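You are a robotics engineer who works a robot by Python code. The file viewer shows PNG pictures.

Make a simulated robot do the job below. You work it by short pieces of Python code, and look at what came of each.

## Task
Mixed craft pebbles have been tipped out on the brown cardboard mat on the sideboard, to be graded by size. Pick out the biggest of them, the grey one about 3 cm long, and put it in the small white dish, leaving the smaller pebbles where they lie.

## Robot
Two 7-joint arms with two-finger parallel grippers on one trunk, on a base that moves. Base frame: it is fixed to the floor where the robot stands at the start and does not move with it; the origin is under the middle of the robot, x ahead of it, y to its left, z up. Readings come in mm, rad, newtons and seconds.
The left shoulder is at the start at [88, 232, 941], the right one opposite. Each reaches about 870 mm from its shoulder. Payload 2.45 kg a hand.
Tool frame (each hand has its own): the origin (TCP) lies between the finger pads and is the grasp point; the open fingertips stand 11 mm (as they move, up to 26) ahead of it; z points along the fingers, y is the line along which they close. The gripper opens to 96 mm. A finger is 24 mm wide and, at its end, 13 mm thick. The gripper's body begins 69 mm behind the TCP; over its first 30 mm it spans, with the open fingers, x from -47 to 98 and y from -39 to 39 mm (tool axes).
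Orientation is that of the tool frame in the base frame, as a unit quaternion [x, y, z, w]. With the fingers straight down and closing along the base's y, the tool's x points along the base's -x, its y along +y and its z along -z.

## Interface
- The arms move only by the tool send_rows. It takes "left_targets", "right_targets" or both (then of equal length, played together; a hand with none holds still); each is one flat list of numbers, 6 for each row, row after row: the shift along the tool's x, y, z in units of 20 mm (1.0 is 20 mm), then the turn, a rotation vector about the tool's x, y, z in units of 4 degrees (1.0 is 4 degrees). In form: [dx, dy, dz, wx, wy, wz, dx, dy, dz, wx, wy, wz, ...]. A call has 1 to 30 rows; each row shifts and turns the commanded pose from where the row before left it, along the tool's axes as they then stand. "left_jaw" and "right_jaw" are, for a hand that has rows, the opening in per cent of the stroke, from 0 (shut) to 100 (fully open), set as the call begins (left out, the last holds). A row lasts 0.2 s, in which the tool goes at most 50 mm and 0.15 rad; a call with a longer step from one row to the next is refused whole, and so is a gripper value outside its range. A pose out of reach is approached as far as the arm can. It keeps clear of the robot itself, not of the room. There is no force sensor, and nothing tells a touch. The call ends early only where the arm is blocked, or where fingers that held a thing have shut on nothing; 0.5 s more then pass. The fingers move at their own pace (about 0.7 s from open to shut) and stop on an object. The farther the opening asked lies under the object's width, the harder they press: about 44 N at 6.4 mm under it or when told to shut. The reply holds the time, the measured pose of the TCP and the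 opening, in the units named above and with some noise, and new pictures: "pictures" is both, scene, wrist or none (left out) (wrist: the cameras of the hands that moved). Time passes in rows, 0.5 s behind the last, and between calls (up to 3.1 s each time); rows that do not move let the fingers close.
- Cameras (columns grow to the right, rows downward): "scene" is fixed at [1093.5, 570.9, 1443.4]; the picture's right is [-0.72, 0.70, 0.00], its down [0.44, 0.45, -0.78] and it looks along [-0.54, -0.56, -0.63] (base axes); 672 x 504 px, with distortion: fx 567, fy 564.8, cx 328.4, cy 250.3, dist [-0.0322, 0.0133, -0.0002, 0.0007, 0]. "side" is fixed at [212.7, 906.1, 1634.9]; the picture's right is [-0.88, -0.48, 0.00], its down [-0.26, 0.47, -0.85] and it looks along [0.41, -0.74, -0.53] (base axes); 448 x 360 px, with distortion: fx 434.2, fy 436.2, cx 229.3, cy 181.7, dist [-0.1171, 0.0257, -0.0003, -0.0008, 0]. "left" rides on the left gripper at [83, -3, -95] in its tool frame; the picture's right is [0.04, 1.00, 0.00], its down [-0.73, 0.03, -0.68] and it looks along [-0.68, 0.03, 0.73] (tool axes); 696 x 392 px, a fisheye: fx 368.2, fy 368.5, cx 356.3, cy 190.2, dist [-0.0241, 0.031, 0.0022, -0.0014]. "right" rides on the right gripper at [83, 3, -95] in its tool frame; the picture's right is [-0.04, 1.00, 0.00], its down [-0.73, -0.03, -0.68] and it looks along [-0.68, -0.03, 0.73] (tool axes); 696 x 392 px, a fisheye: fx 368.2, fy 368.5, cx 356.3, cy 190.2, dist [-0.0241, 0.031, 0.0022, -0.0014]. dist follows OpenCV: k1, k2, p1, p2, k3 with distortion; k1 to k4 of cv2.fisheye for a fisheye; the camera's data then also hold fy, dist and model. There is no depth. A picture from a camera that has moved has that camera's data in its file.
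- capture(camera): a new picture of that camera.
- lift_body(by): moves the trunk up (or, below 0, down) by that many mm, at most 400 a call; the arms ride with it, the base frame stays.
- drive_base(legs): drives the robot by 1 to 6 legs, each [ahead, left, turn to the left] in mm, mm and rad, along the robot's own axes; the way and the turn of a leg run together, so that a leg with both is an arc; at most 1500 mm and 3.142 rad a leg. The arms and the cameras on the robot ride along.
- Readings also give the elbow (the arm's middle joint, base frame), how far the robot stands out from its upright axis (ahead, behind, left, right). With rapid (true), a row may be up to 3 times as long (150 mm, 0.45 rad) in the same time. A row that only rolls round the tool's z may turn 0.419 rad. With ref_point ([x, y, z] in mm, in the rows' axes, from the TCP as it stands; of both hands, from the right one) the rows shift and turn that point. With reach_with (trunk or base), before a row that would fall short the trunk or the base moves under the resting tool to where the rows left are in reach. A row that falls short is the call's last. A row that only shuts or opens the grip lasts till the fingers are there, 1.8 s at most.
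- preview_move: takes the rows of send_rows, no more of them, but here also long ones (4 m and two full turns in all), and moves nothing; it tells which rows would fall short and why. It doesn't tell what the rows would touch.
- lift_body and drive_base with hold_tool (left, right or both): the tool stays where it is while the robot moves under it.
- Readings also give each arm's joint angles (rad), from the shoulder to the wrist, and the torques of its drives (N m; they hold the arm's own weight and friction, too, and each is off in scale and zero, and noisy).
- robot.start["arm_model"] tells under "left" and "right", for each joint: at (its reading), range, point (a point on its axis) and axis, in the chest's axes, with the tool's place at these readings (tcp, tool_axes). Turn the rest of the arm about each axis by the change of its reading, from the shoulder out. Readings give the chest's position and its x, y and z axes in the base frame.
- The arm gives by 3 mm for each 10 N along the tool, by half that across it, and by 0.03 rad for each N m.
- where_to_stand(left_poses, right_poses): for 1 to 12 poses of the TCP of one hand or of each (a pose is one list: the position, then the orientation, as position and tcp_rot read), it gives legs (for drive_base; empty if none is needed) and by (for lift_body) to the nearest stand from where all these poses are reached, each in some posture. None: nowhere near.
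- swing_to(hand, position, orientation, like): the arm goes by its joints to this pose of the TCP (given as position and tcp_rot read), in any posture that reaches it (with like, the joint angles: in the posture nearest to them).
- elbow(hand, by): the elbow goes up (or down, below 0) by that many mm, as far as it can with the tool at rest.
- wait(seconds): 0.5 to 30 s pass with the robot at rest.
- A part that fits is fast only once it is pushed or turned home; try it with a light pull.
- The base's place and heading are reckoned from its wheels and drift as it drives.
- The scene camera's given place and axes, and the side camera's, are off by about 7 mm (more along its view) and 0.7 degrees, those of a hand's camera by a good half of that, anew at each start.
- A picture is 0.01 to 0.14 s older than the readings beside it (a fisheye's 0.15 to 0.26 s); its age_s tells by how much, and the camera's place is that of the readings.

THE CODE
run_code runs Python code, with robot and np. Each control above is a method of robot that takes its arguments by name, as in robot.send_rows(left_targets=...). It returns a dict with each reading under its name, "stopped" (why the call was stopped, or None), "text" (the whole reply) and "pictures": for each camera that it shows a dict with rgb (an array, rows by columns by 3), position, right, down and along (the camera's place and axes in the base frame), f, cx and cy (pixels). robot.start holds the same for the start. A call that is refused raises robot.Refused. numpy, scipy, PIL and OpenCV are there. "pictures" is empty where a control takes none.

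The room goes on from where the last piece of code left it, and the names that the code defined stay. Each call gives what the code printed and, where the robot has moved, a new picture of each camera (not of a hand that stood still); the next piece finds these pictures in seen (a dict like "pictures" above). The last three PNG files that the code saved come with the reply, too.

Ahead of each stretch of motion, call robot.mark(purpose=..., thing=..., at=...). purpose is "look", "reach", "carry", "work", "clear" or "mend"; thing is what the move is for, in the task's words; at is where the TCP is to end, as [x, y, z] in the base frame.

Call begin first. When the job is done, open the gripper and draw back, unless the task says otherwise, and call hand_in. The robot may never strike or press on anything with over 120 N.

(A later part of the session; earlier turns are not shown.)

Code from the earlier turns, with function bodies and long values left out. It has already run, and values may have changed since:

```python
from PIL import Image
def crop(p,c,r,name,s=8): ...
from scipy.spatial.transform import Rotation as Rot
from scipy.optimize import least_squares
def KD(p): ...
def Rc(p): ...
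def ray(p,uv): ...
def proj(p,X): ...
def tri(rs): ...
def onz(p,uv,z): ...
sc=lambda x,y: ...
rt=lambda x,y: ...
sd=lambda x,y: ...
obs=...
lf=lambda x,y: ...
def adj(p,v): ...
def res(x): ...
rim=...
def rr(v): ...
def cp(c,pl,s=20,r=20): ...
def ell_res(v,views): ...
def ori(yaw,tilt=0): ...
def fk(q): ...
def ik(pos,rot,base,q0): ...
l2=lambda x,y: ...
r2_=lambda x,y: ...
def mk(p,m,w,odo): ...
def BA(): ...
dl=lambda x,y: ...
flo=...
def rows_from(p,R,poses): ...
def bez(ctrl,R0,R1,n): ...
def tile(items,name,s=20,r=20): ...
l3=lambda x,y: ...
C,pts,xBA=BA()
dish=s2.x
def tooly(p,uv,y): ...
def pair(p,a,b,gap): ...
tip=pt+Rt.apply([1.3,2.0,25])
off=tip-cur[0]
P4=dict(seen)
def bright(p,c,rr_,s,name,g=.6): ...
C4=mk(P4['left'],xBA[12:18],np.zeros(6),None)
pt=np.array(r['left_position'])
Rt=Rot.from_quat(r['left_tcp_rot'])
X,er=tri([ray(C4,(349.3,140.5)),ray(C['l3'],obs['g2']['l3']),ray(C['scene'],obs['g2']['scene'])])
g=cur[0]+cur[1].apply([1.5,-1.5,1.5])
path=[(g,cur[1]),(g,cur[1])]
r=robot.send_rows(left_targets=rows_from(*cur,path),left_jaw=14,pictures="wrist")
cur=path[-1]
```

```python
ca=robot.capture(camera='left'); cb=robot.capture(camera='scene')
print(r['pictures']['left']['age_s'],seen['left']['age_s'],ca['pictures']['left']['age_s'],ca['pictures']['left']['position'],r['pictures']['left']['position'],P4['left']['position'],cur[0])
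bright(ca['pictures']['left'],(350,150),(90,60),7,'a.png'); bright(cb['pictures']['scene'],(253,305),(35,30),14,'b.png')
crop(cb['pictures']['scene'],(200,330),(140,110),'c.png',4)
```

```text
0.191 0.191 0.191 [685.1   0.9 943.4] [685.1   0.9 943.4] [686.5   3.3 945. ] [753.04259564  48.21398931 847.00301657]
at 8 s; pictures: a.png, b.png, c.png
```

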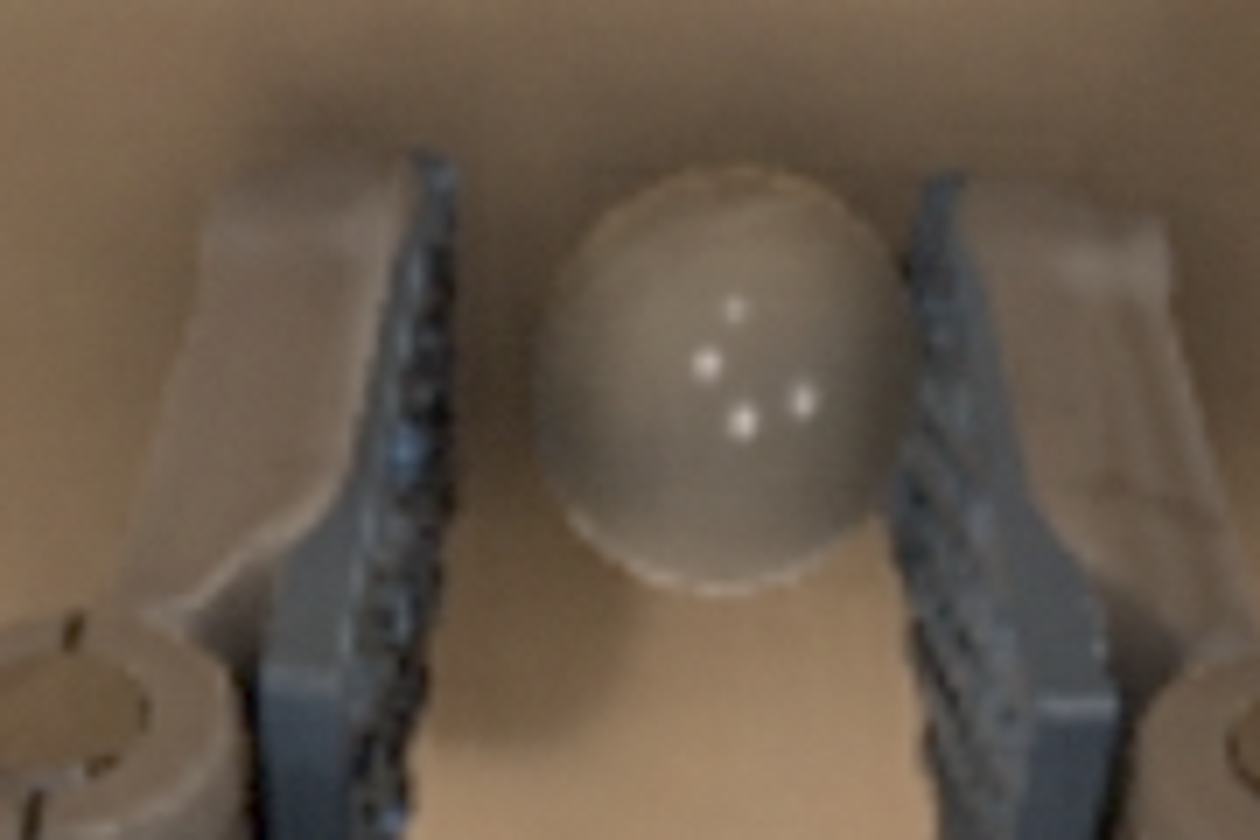

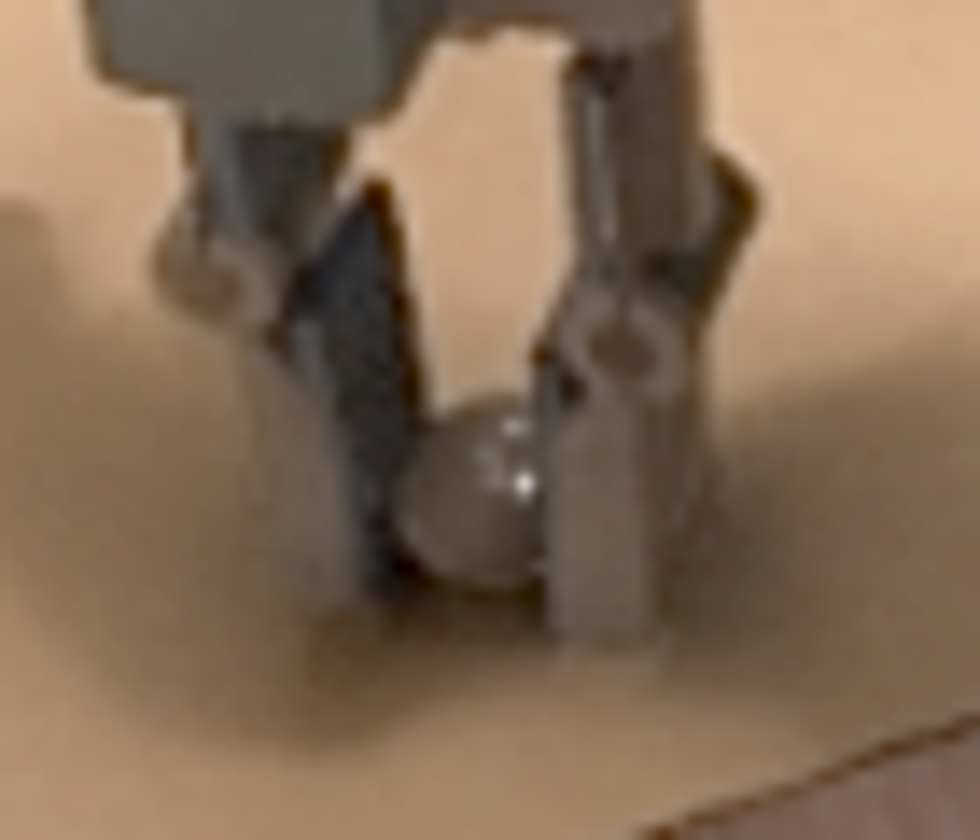

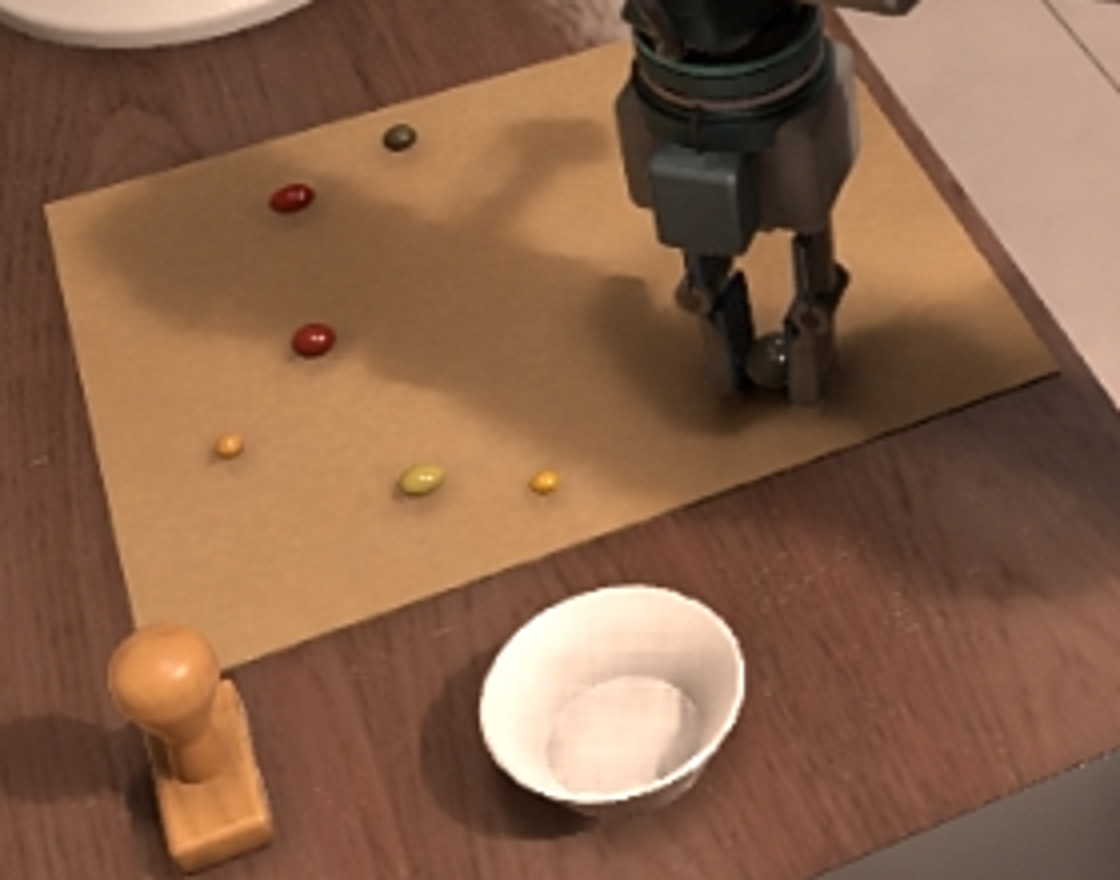

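```python
up=cur[0]+[0,0,2.]
gd=np.array([890.0-off[0],146.3-off[1],888.])
path=[(up,cur[1]),(up+[0,0,1.],cur[1])]+bez([up+[0,0,1.],up+[0,0,75],[gd[0]-25,gd[1]-18,925],gd],cur[1],ori(28),11)
rows=rows_from(*cur,path); pv=robot.preview_move(left_targets=rows); print(pv['text'])
if 'every row is in reach' in pv['text']:
    robot.mark(purpose="carry",thing="the biggest grey pebble, to the small white dish",at=[float(gd[0]),float(gd[1]),854])
    r=robot.send_rows(left_targets=rows,pictures="both"); cur=path[-1]; print(r['text'],r['stopped'])
    bright(r['pictures']['left'],(350,125),(150,110),4,'a.png',1.); bright(r['pictures']['scene'],(213,380),(50,55),9,'b.png',1.)
```

```text
every row is in reach
clock: 11.6
left_position: [891.7, 146.8, 888.9]
left_tcp_rot: [-0.241, 0.971, 0.001, 0.0]
left_finger_gap: 20.9
left_joint angles: [2.403, 0.586, -2.002, 1.119, 1.991, -1.625, 1.19]
left_joint torques: [20.15, -2.46, 6.81, -4.01, 0.09, -0.04, 0.02]
left_elbow: [630.4, 330.3, 1072.4]
right_position: [580.2, -175.5, 1101.1]
right_tcp_rot: [0.125, 0.992, -0.001, -0.001]
right_finger_gap: 96.4
right_joint angles: [2.646, 0.469, -1.443, 1.515, -0.885, 2.012, -1.892]
right_joint torques: [15.34, -0.9, 6.39, -3.55, -0.03, -0.04, 0.0]
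right_elbow: [404.2, -397.2, 1159.7]
left joints allow a turn about the tool's z of: [4.189, -1.92]
trunk travel left (down, up): [-114.0, 453.0]
robot x, y, heading: [177.4, 31.0, -0.253]
stands out: [712.0, 307.0, 478.0, 431.0]
chest position: [253.9, 15.0, 946.3]
chest axes: [[0.9117, -0.2336, -0.3379], [0.248, 0.9688, -0.0008], [0.3276, -0.0831, 0.9412]] None
at 12 s; pictures: scene, left, side, a.png, b.png
```

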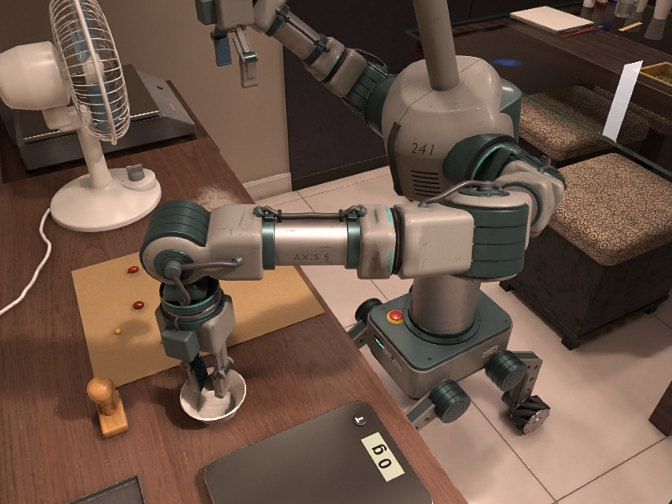

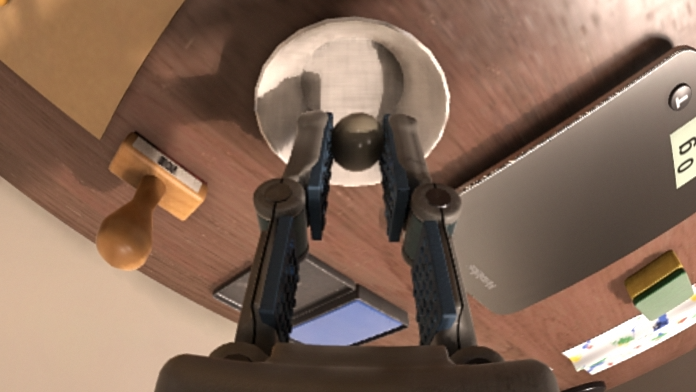

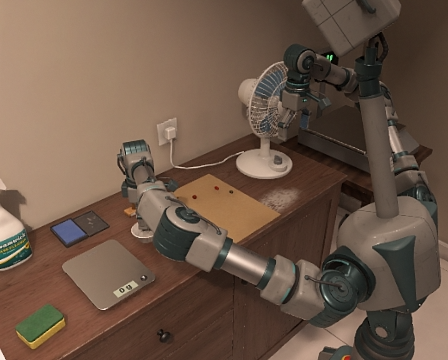

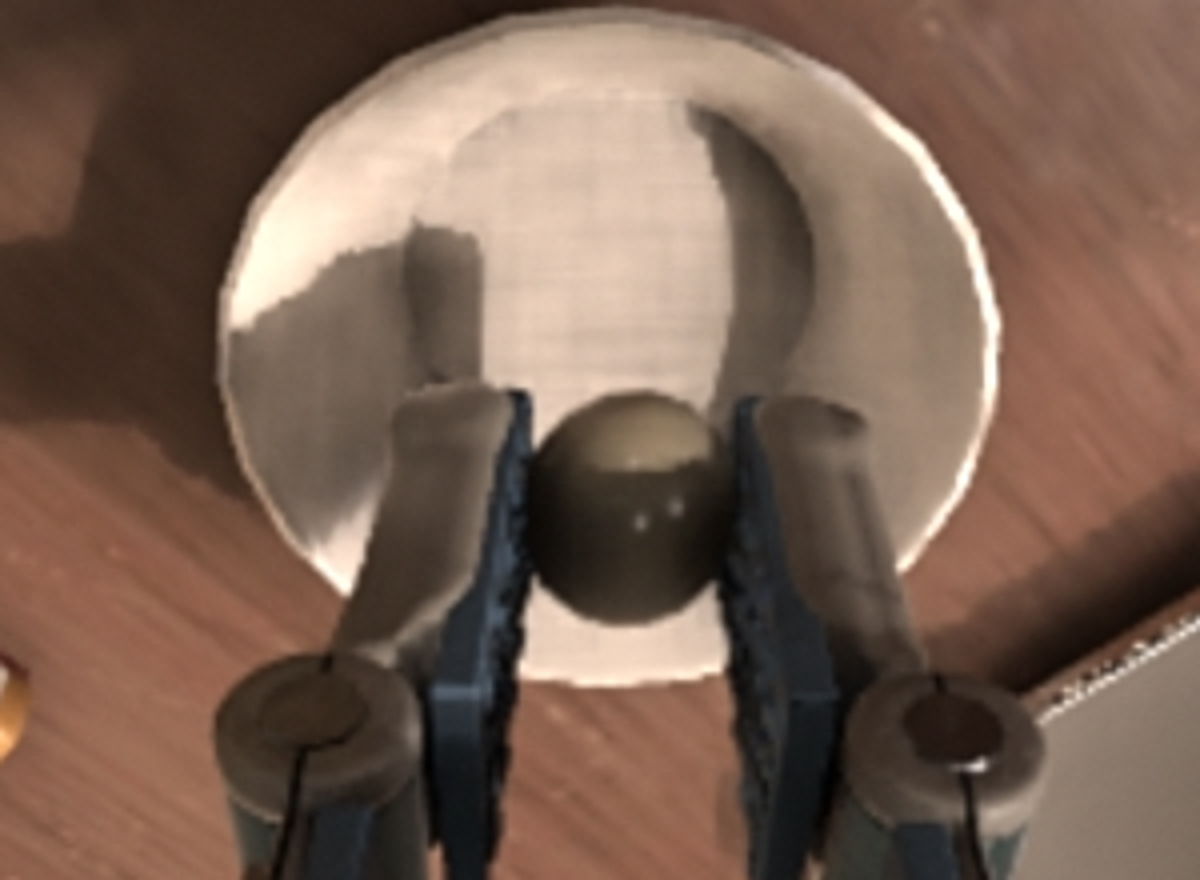

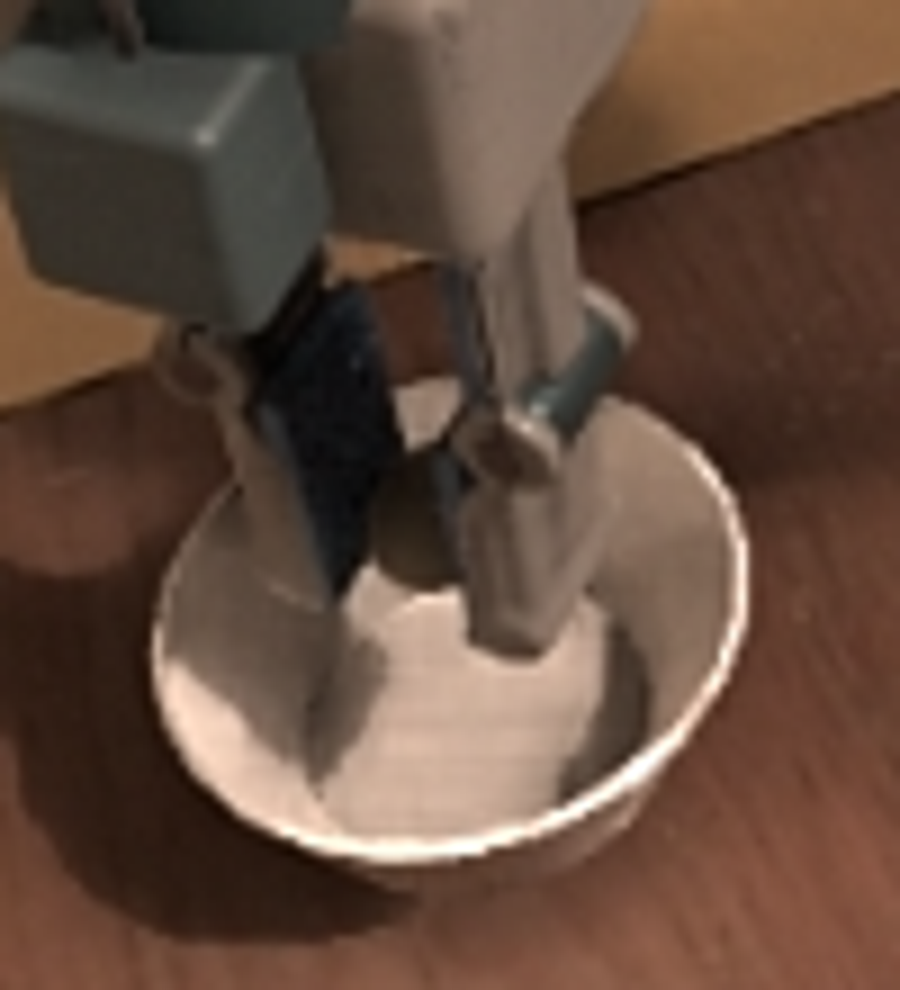

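```python
P5=r['pictures']; C['l5']=mk(P5['left'],xBA[12:18],np.zeros(6),None)
l5=lambda x,y:(200+x/4-.5,15+y/4-.5); s5=lambda x,y:(163+x/9-.5,325+y/9-.5)
rim['l5']=[l5(*u) for u in[(218,340),(305,125),(610,6),(915,135),(1000,340),(930,545),(620,687),(290,545)]]
rim['scene']=[s5(*u) for u in[(152,655),(748,575),(400,864),(250,820),(640,780),(700,447),(200,520)]]+[sc(635,585)]
rim.pop('right'); rim.pop('left')
flo['l5']=[l5(*u) for u in[(402,275),(470,135),(615,90),(760,148),(816,275),(790,365),(420,360)]]
flo['scene']=[s5(*u) for u in[(306,735),(440,595),(650,700),(625,630),(330,660),(318,790)]]
s2=least_squares(rr,dish); print('rim',s2.x.round(1),s2.fun.round(1))
s3=least_squares(lambda v:[np.linalg.norm(onz(C[c],uv,v[2])[:2]-v[:2])-v[3] for c in flo for uv in flo[c]],[890,146,825,25]); print('floor',s3.x.round(1),s3.fun.round(1))
pt=np.array(r['left_position']); Rt=Rot.from_quat(r['left_tcp_rot'])
v,er=pair(C['l5'],l5(529,393),l5(737,400),20.9); print(v,er,'tip centre',pt+Rt.apply(v-[11.7,0,0]))
# tip centre through the camera frame, from the earlier open-finger measurement
tc=Rc(C['l3']).T@(tip-C['l3']['position']); print(C['l5']['position']+Rc(C['l5'])@tc,cur[0])
Cc=mk(ca['pictures']['left'],xBA[12:18],np.zeros(6),None); print('at touch',Cc['position']+Rc(Cc)@tc)
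print('pebble',tri([ray(C['l5'],l5(632,507)),ray(C['scene'],s5(430,522))]))
```

```text
rim [890.  145.6 847.4  42.7] [-0.7 -0.6  0.4 -0.4 -0.1  0.1 -1.  -0.2  0.6 -0.3  0.8  0.2  1.1 -0.1
 -0.9 -1.2  0.1  0.1  0.5  1.7  0.8 -0.1  0.1  1.6  1.4  0.8 -0.4 -1.3
 -2.1 -0.9]
floor [890.  145.6 819.7  25.3] [-1.9 -0.8  1.1  1.  -1.1 -0.6 -0.9 -0.2  0.1  0.5 -1.   0.7  1.3  1.
  0.6 -0.2 -0.5  1. ]
[ 7.9  1.9 33.3] [-0.  0.  0. -0.] tip centre [894.15453387 150.32094447 855.60558285]
[889.77200423 147.61824815 864.93340525] [893.98364294 147.38895372 888.        ]
at touch [749.69965146  48.31712623 824.04901271]
pebble (array([889.7767529 , 146.82784006, 867.04047571]), [1.2, 1.2])
at 12 s; pictures: none, as the robot has not moved
```

```python
g=cur[0]+[0.2,-1.4,0]; g[2]=854.0
path=bez([cur[0],[g[0],g[1],875],g],cur[1],cur[1],5); path.append(path[-1])
r=robot.send_rows(left_targets=rows_from(*cur,path)); cur=path[-1]; print(r['left_position'],r['left_finger_gap'],r['left_joint torques'],r['stopped'])
if r['stopped'] is None and r['left_finger_gap']>17:
    robot.mark(purpose="clear",thing="the biggest grey pebble in the small white dish",at=[820,160,1000])
    r=robot.send_rows(left_targets=[0]*6,left_jaw=27,pictures="both"); print(r['text'])
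    bright(r['pictures']['left'],(350,150),(150,120),4,'a.png',.8); bright(r['pictures']['scene'],(213,380),(50,55),9,'b.png',.8)
```

```text
[892.5, 144.8, 855.9] 20.9 [20.64, -2.08, 6.82, -4.1, 0.05, -0.08, 0.08] None
clock: 14.0
left_position: [892.2, 144.5, 856.0]
left_tcp_rot: [-0.241, 0.971, 0.0, -0.001]
left_finger_gap: 25.6
left_joint angles: [2.349, 0.606, -2.009, 1.166, 1.967, -1.56, 1.215]
left_joint torques: [20.15, -3.15, 6.86, -4.23, 0.08, -0.05, 0.07]
left_elbow: [636.1, 335.0, 1057.3]
right_position: [580.1, -175.5, 1101.1]
right_tcp_rot: [0.125, 0.992, -0.001, -0.001]
right_finger_gap: 96.4
right_joint angles: [2.637, 0.471, -1.447, 1.522, -0.887, 2.007, -1.894]
right_joint torques: [15.77, -1.06, 6.12, -4.12, 0.08, -0.03, 0.04]
right_elbow: [403.1, -396.8, 1161.5]
left joints allow a turn about the tool's z of: [4.189, -1.92]
trunk travel left (down, up): [-114.0, 453.0]
robot x, y, heading: [177.4, 31.0, -0.253]
stands out: [714.0, 307.0, 484.0, 432.0]
chest position: [252.7, 16.3, 947.1]
chest axes: [[0.9134, -0.2341, -0.3332], [0.248, 0.9688, -0.0008], [0.3229, -0.0818, 0.9429]]
at 14 s; pictures: scene, left, side, a.png, b.png
```

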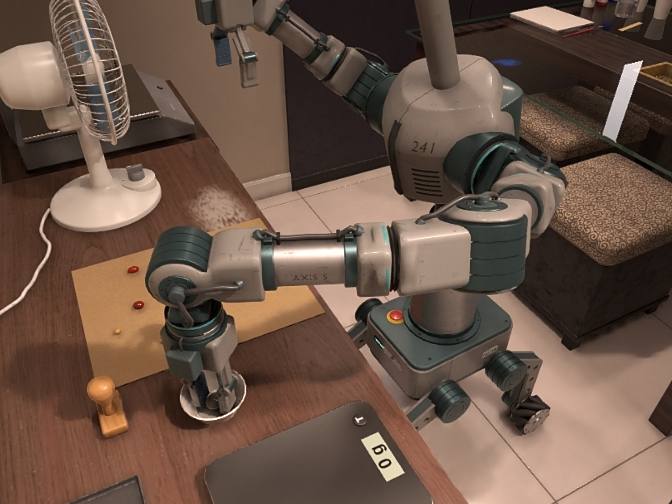

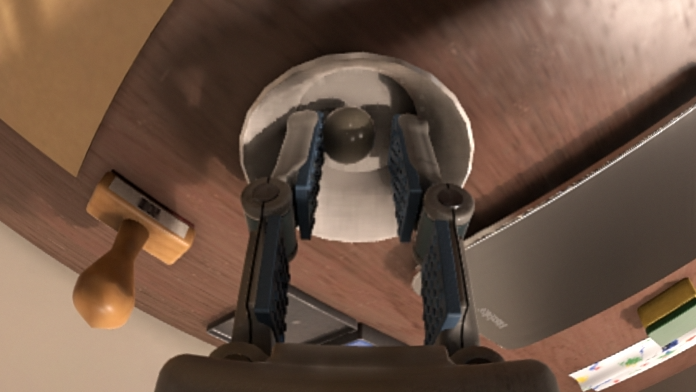

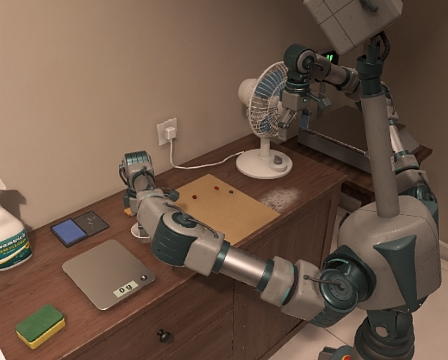

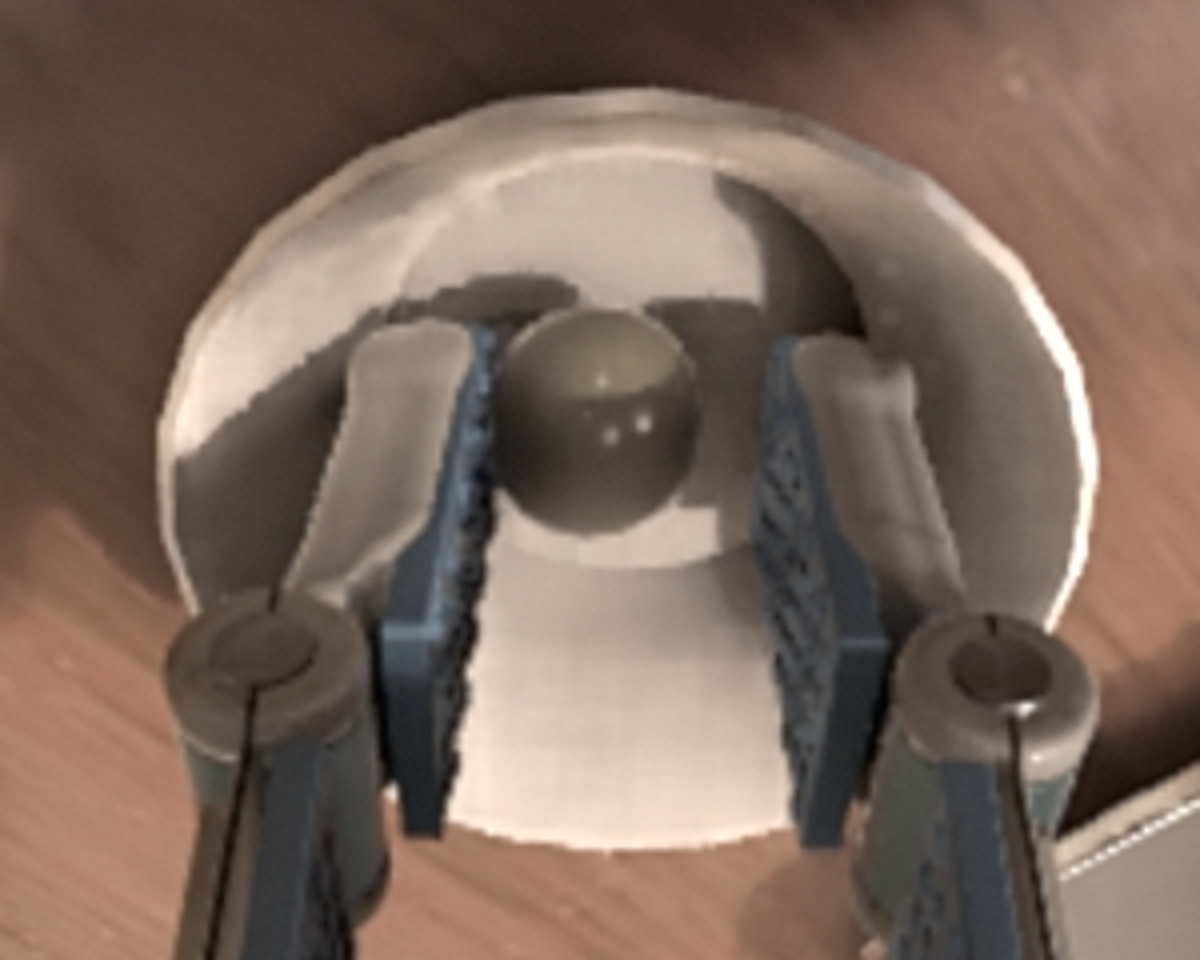

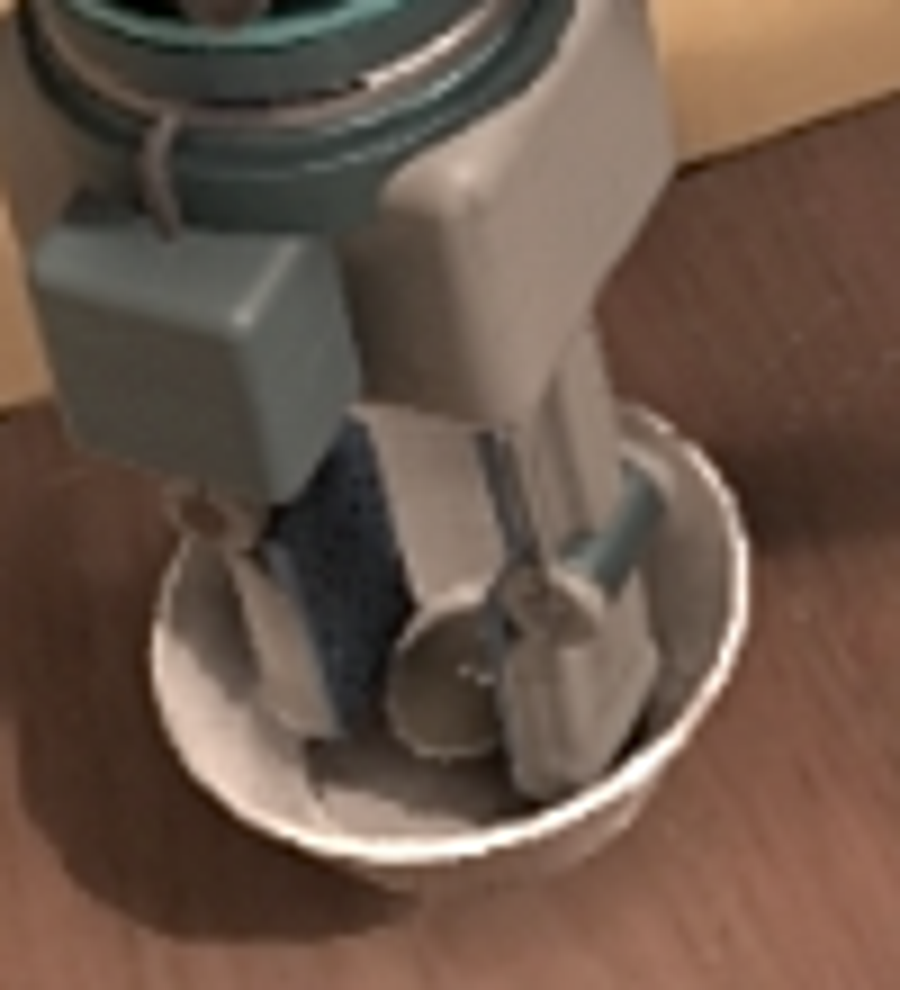

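```python
full=bez([cur[0],cur[0]+[0,0,70],cur[0]+[0,0,115],[800,160,1000]],cur[1],cur[1],9)
print([p.round() for p,_ in full])
robot.mark(purpose="clear",thing="the biggest grey pebble in the small white dish",at=[800,160,1000])
r=robot.send_rows(left_targets=rows_from(*cur,full[:3])); cur=full[2]
if r['stopped'] is None:
    r=robot.send_rows(left_targets=rows_from(*cur,full[3:]),left_jaw=100,pictures="both"); cur=full[-1]
print(r['text'])
crop(robot.capture(camera='scene')['pictures']['scene'],(200,330),(140,110),'c.png',4)
```

```text
[array([894., 146., 861.]), array([894., 146., 878.]), array([892., 146., 904.]), array([886., 147., 934.]), array([869., 150., 961.]), array([845., 153., 980.]), array([823., 157., 992.]), array([806., 159., 998.]), array([ 800.,  160., 1000.])]
clock: 16.7
left_position: [797.4, 159.1, 1002.1]
left_tcp_rot: [-0.24, 0.971, -0.001, 0.0]
left_finger_gap: 96.1
left_joint angles: [2.663, 0.709, -1.948, 1.389, 2.091, -1.805, 1.372]
left_joint torques: [15.78, -4.99, 6.63, -4.44, 0.21, -0.12, 0.0]
left_elbow: [579.1, 381.0, 1124.8]
right_position: [580.4, -175.4, 1100.9]
right_tcp_rot: [0.125, 0.992, -0.001, -0.001]
right_finger_gap: 96.4
right_joint angles: [2.644, 0.469, -1.445, 1.515, -0.885, 2.012, -1.894]
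right_joint torques: [15.39, -1.03, 6.32, -3.7, 0.03, -0.02, 0.01]
right_elbow: [406.5, -397.1, 1156.2]
left joints allow a turn about the tool's z of: [4.363, -1.745]
trunk travel left (down, up): [-114.0, 453.0]
robot x, y, heading: [177.3, 31.0, -0.253]
stands out: [619.0, 308.0, 514.0, 431.0]
chest position: [253.6, 15.5, 945.6]
chest axes: [[0.9119, -0.2337, -0.3372], [0.2479, 0.9688, -0.001], [0.3269, -0.0827, 0.9414]]
at 17 s; pictures: scene, left, side, c.png
```

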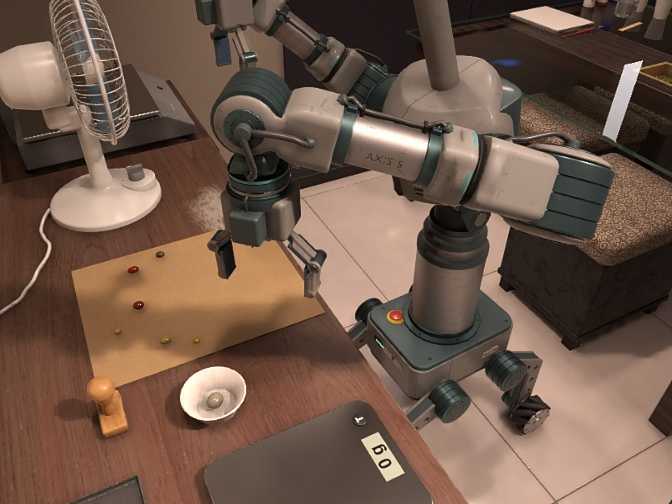

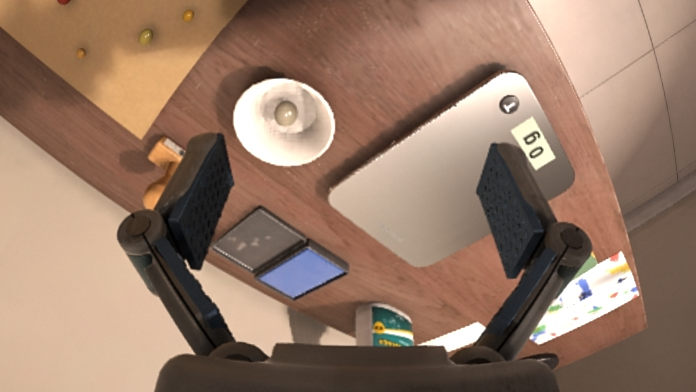

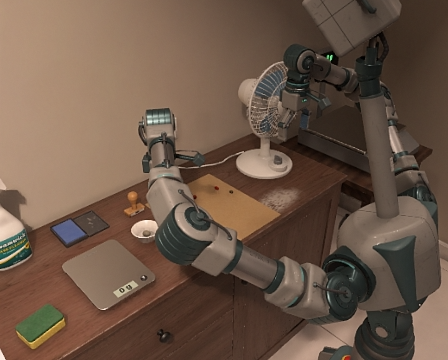

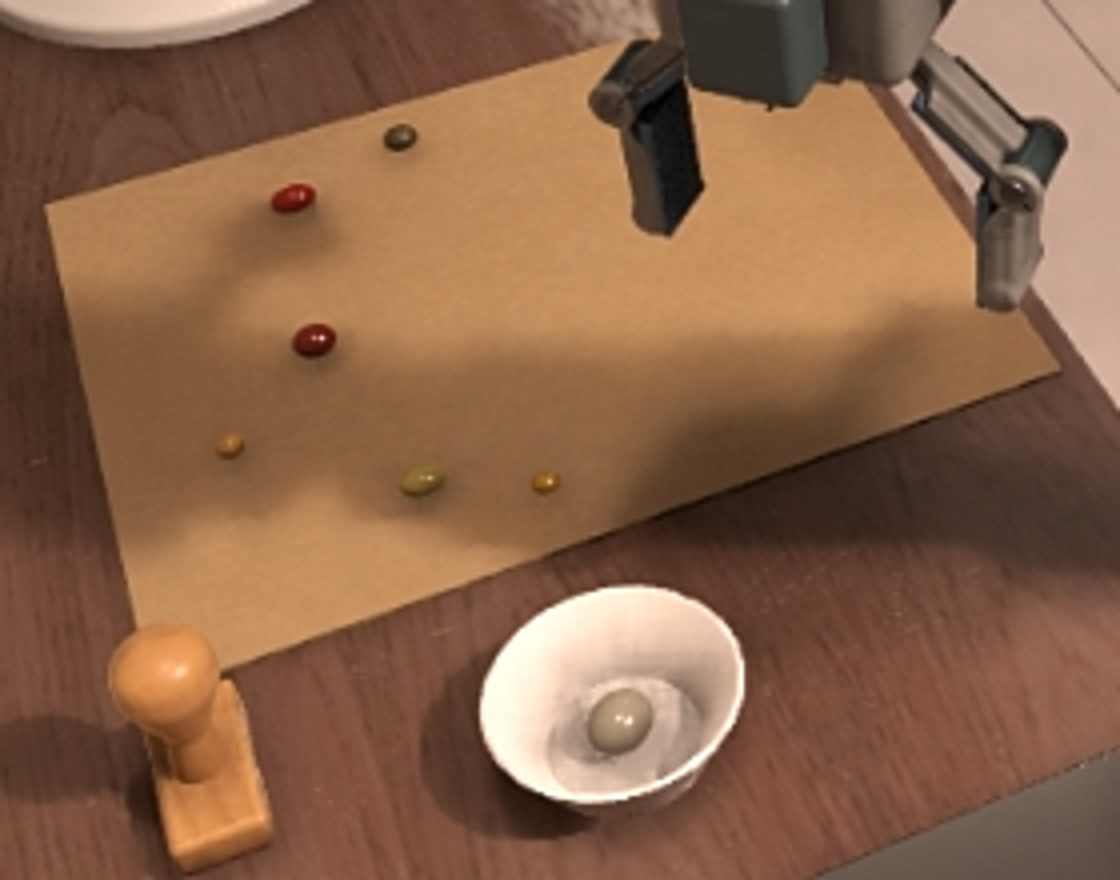

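Request:
hand_in()

```text
Handed in.
```

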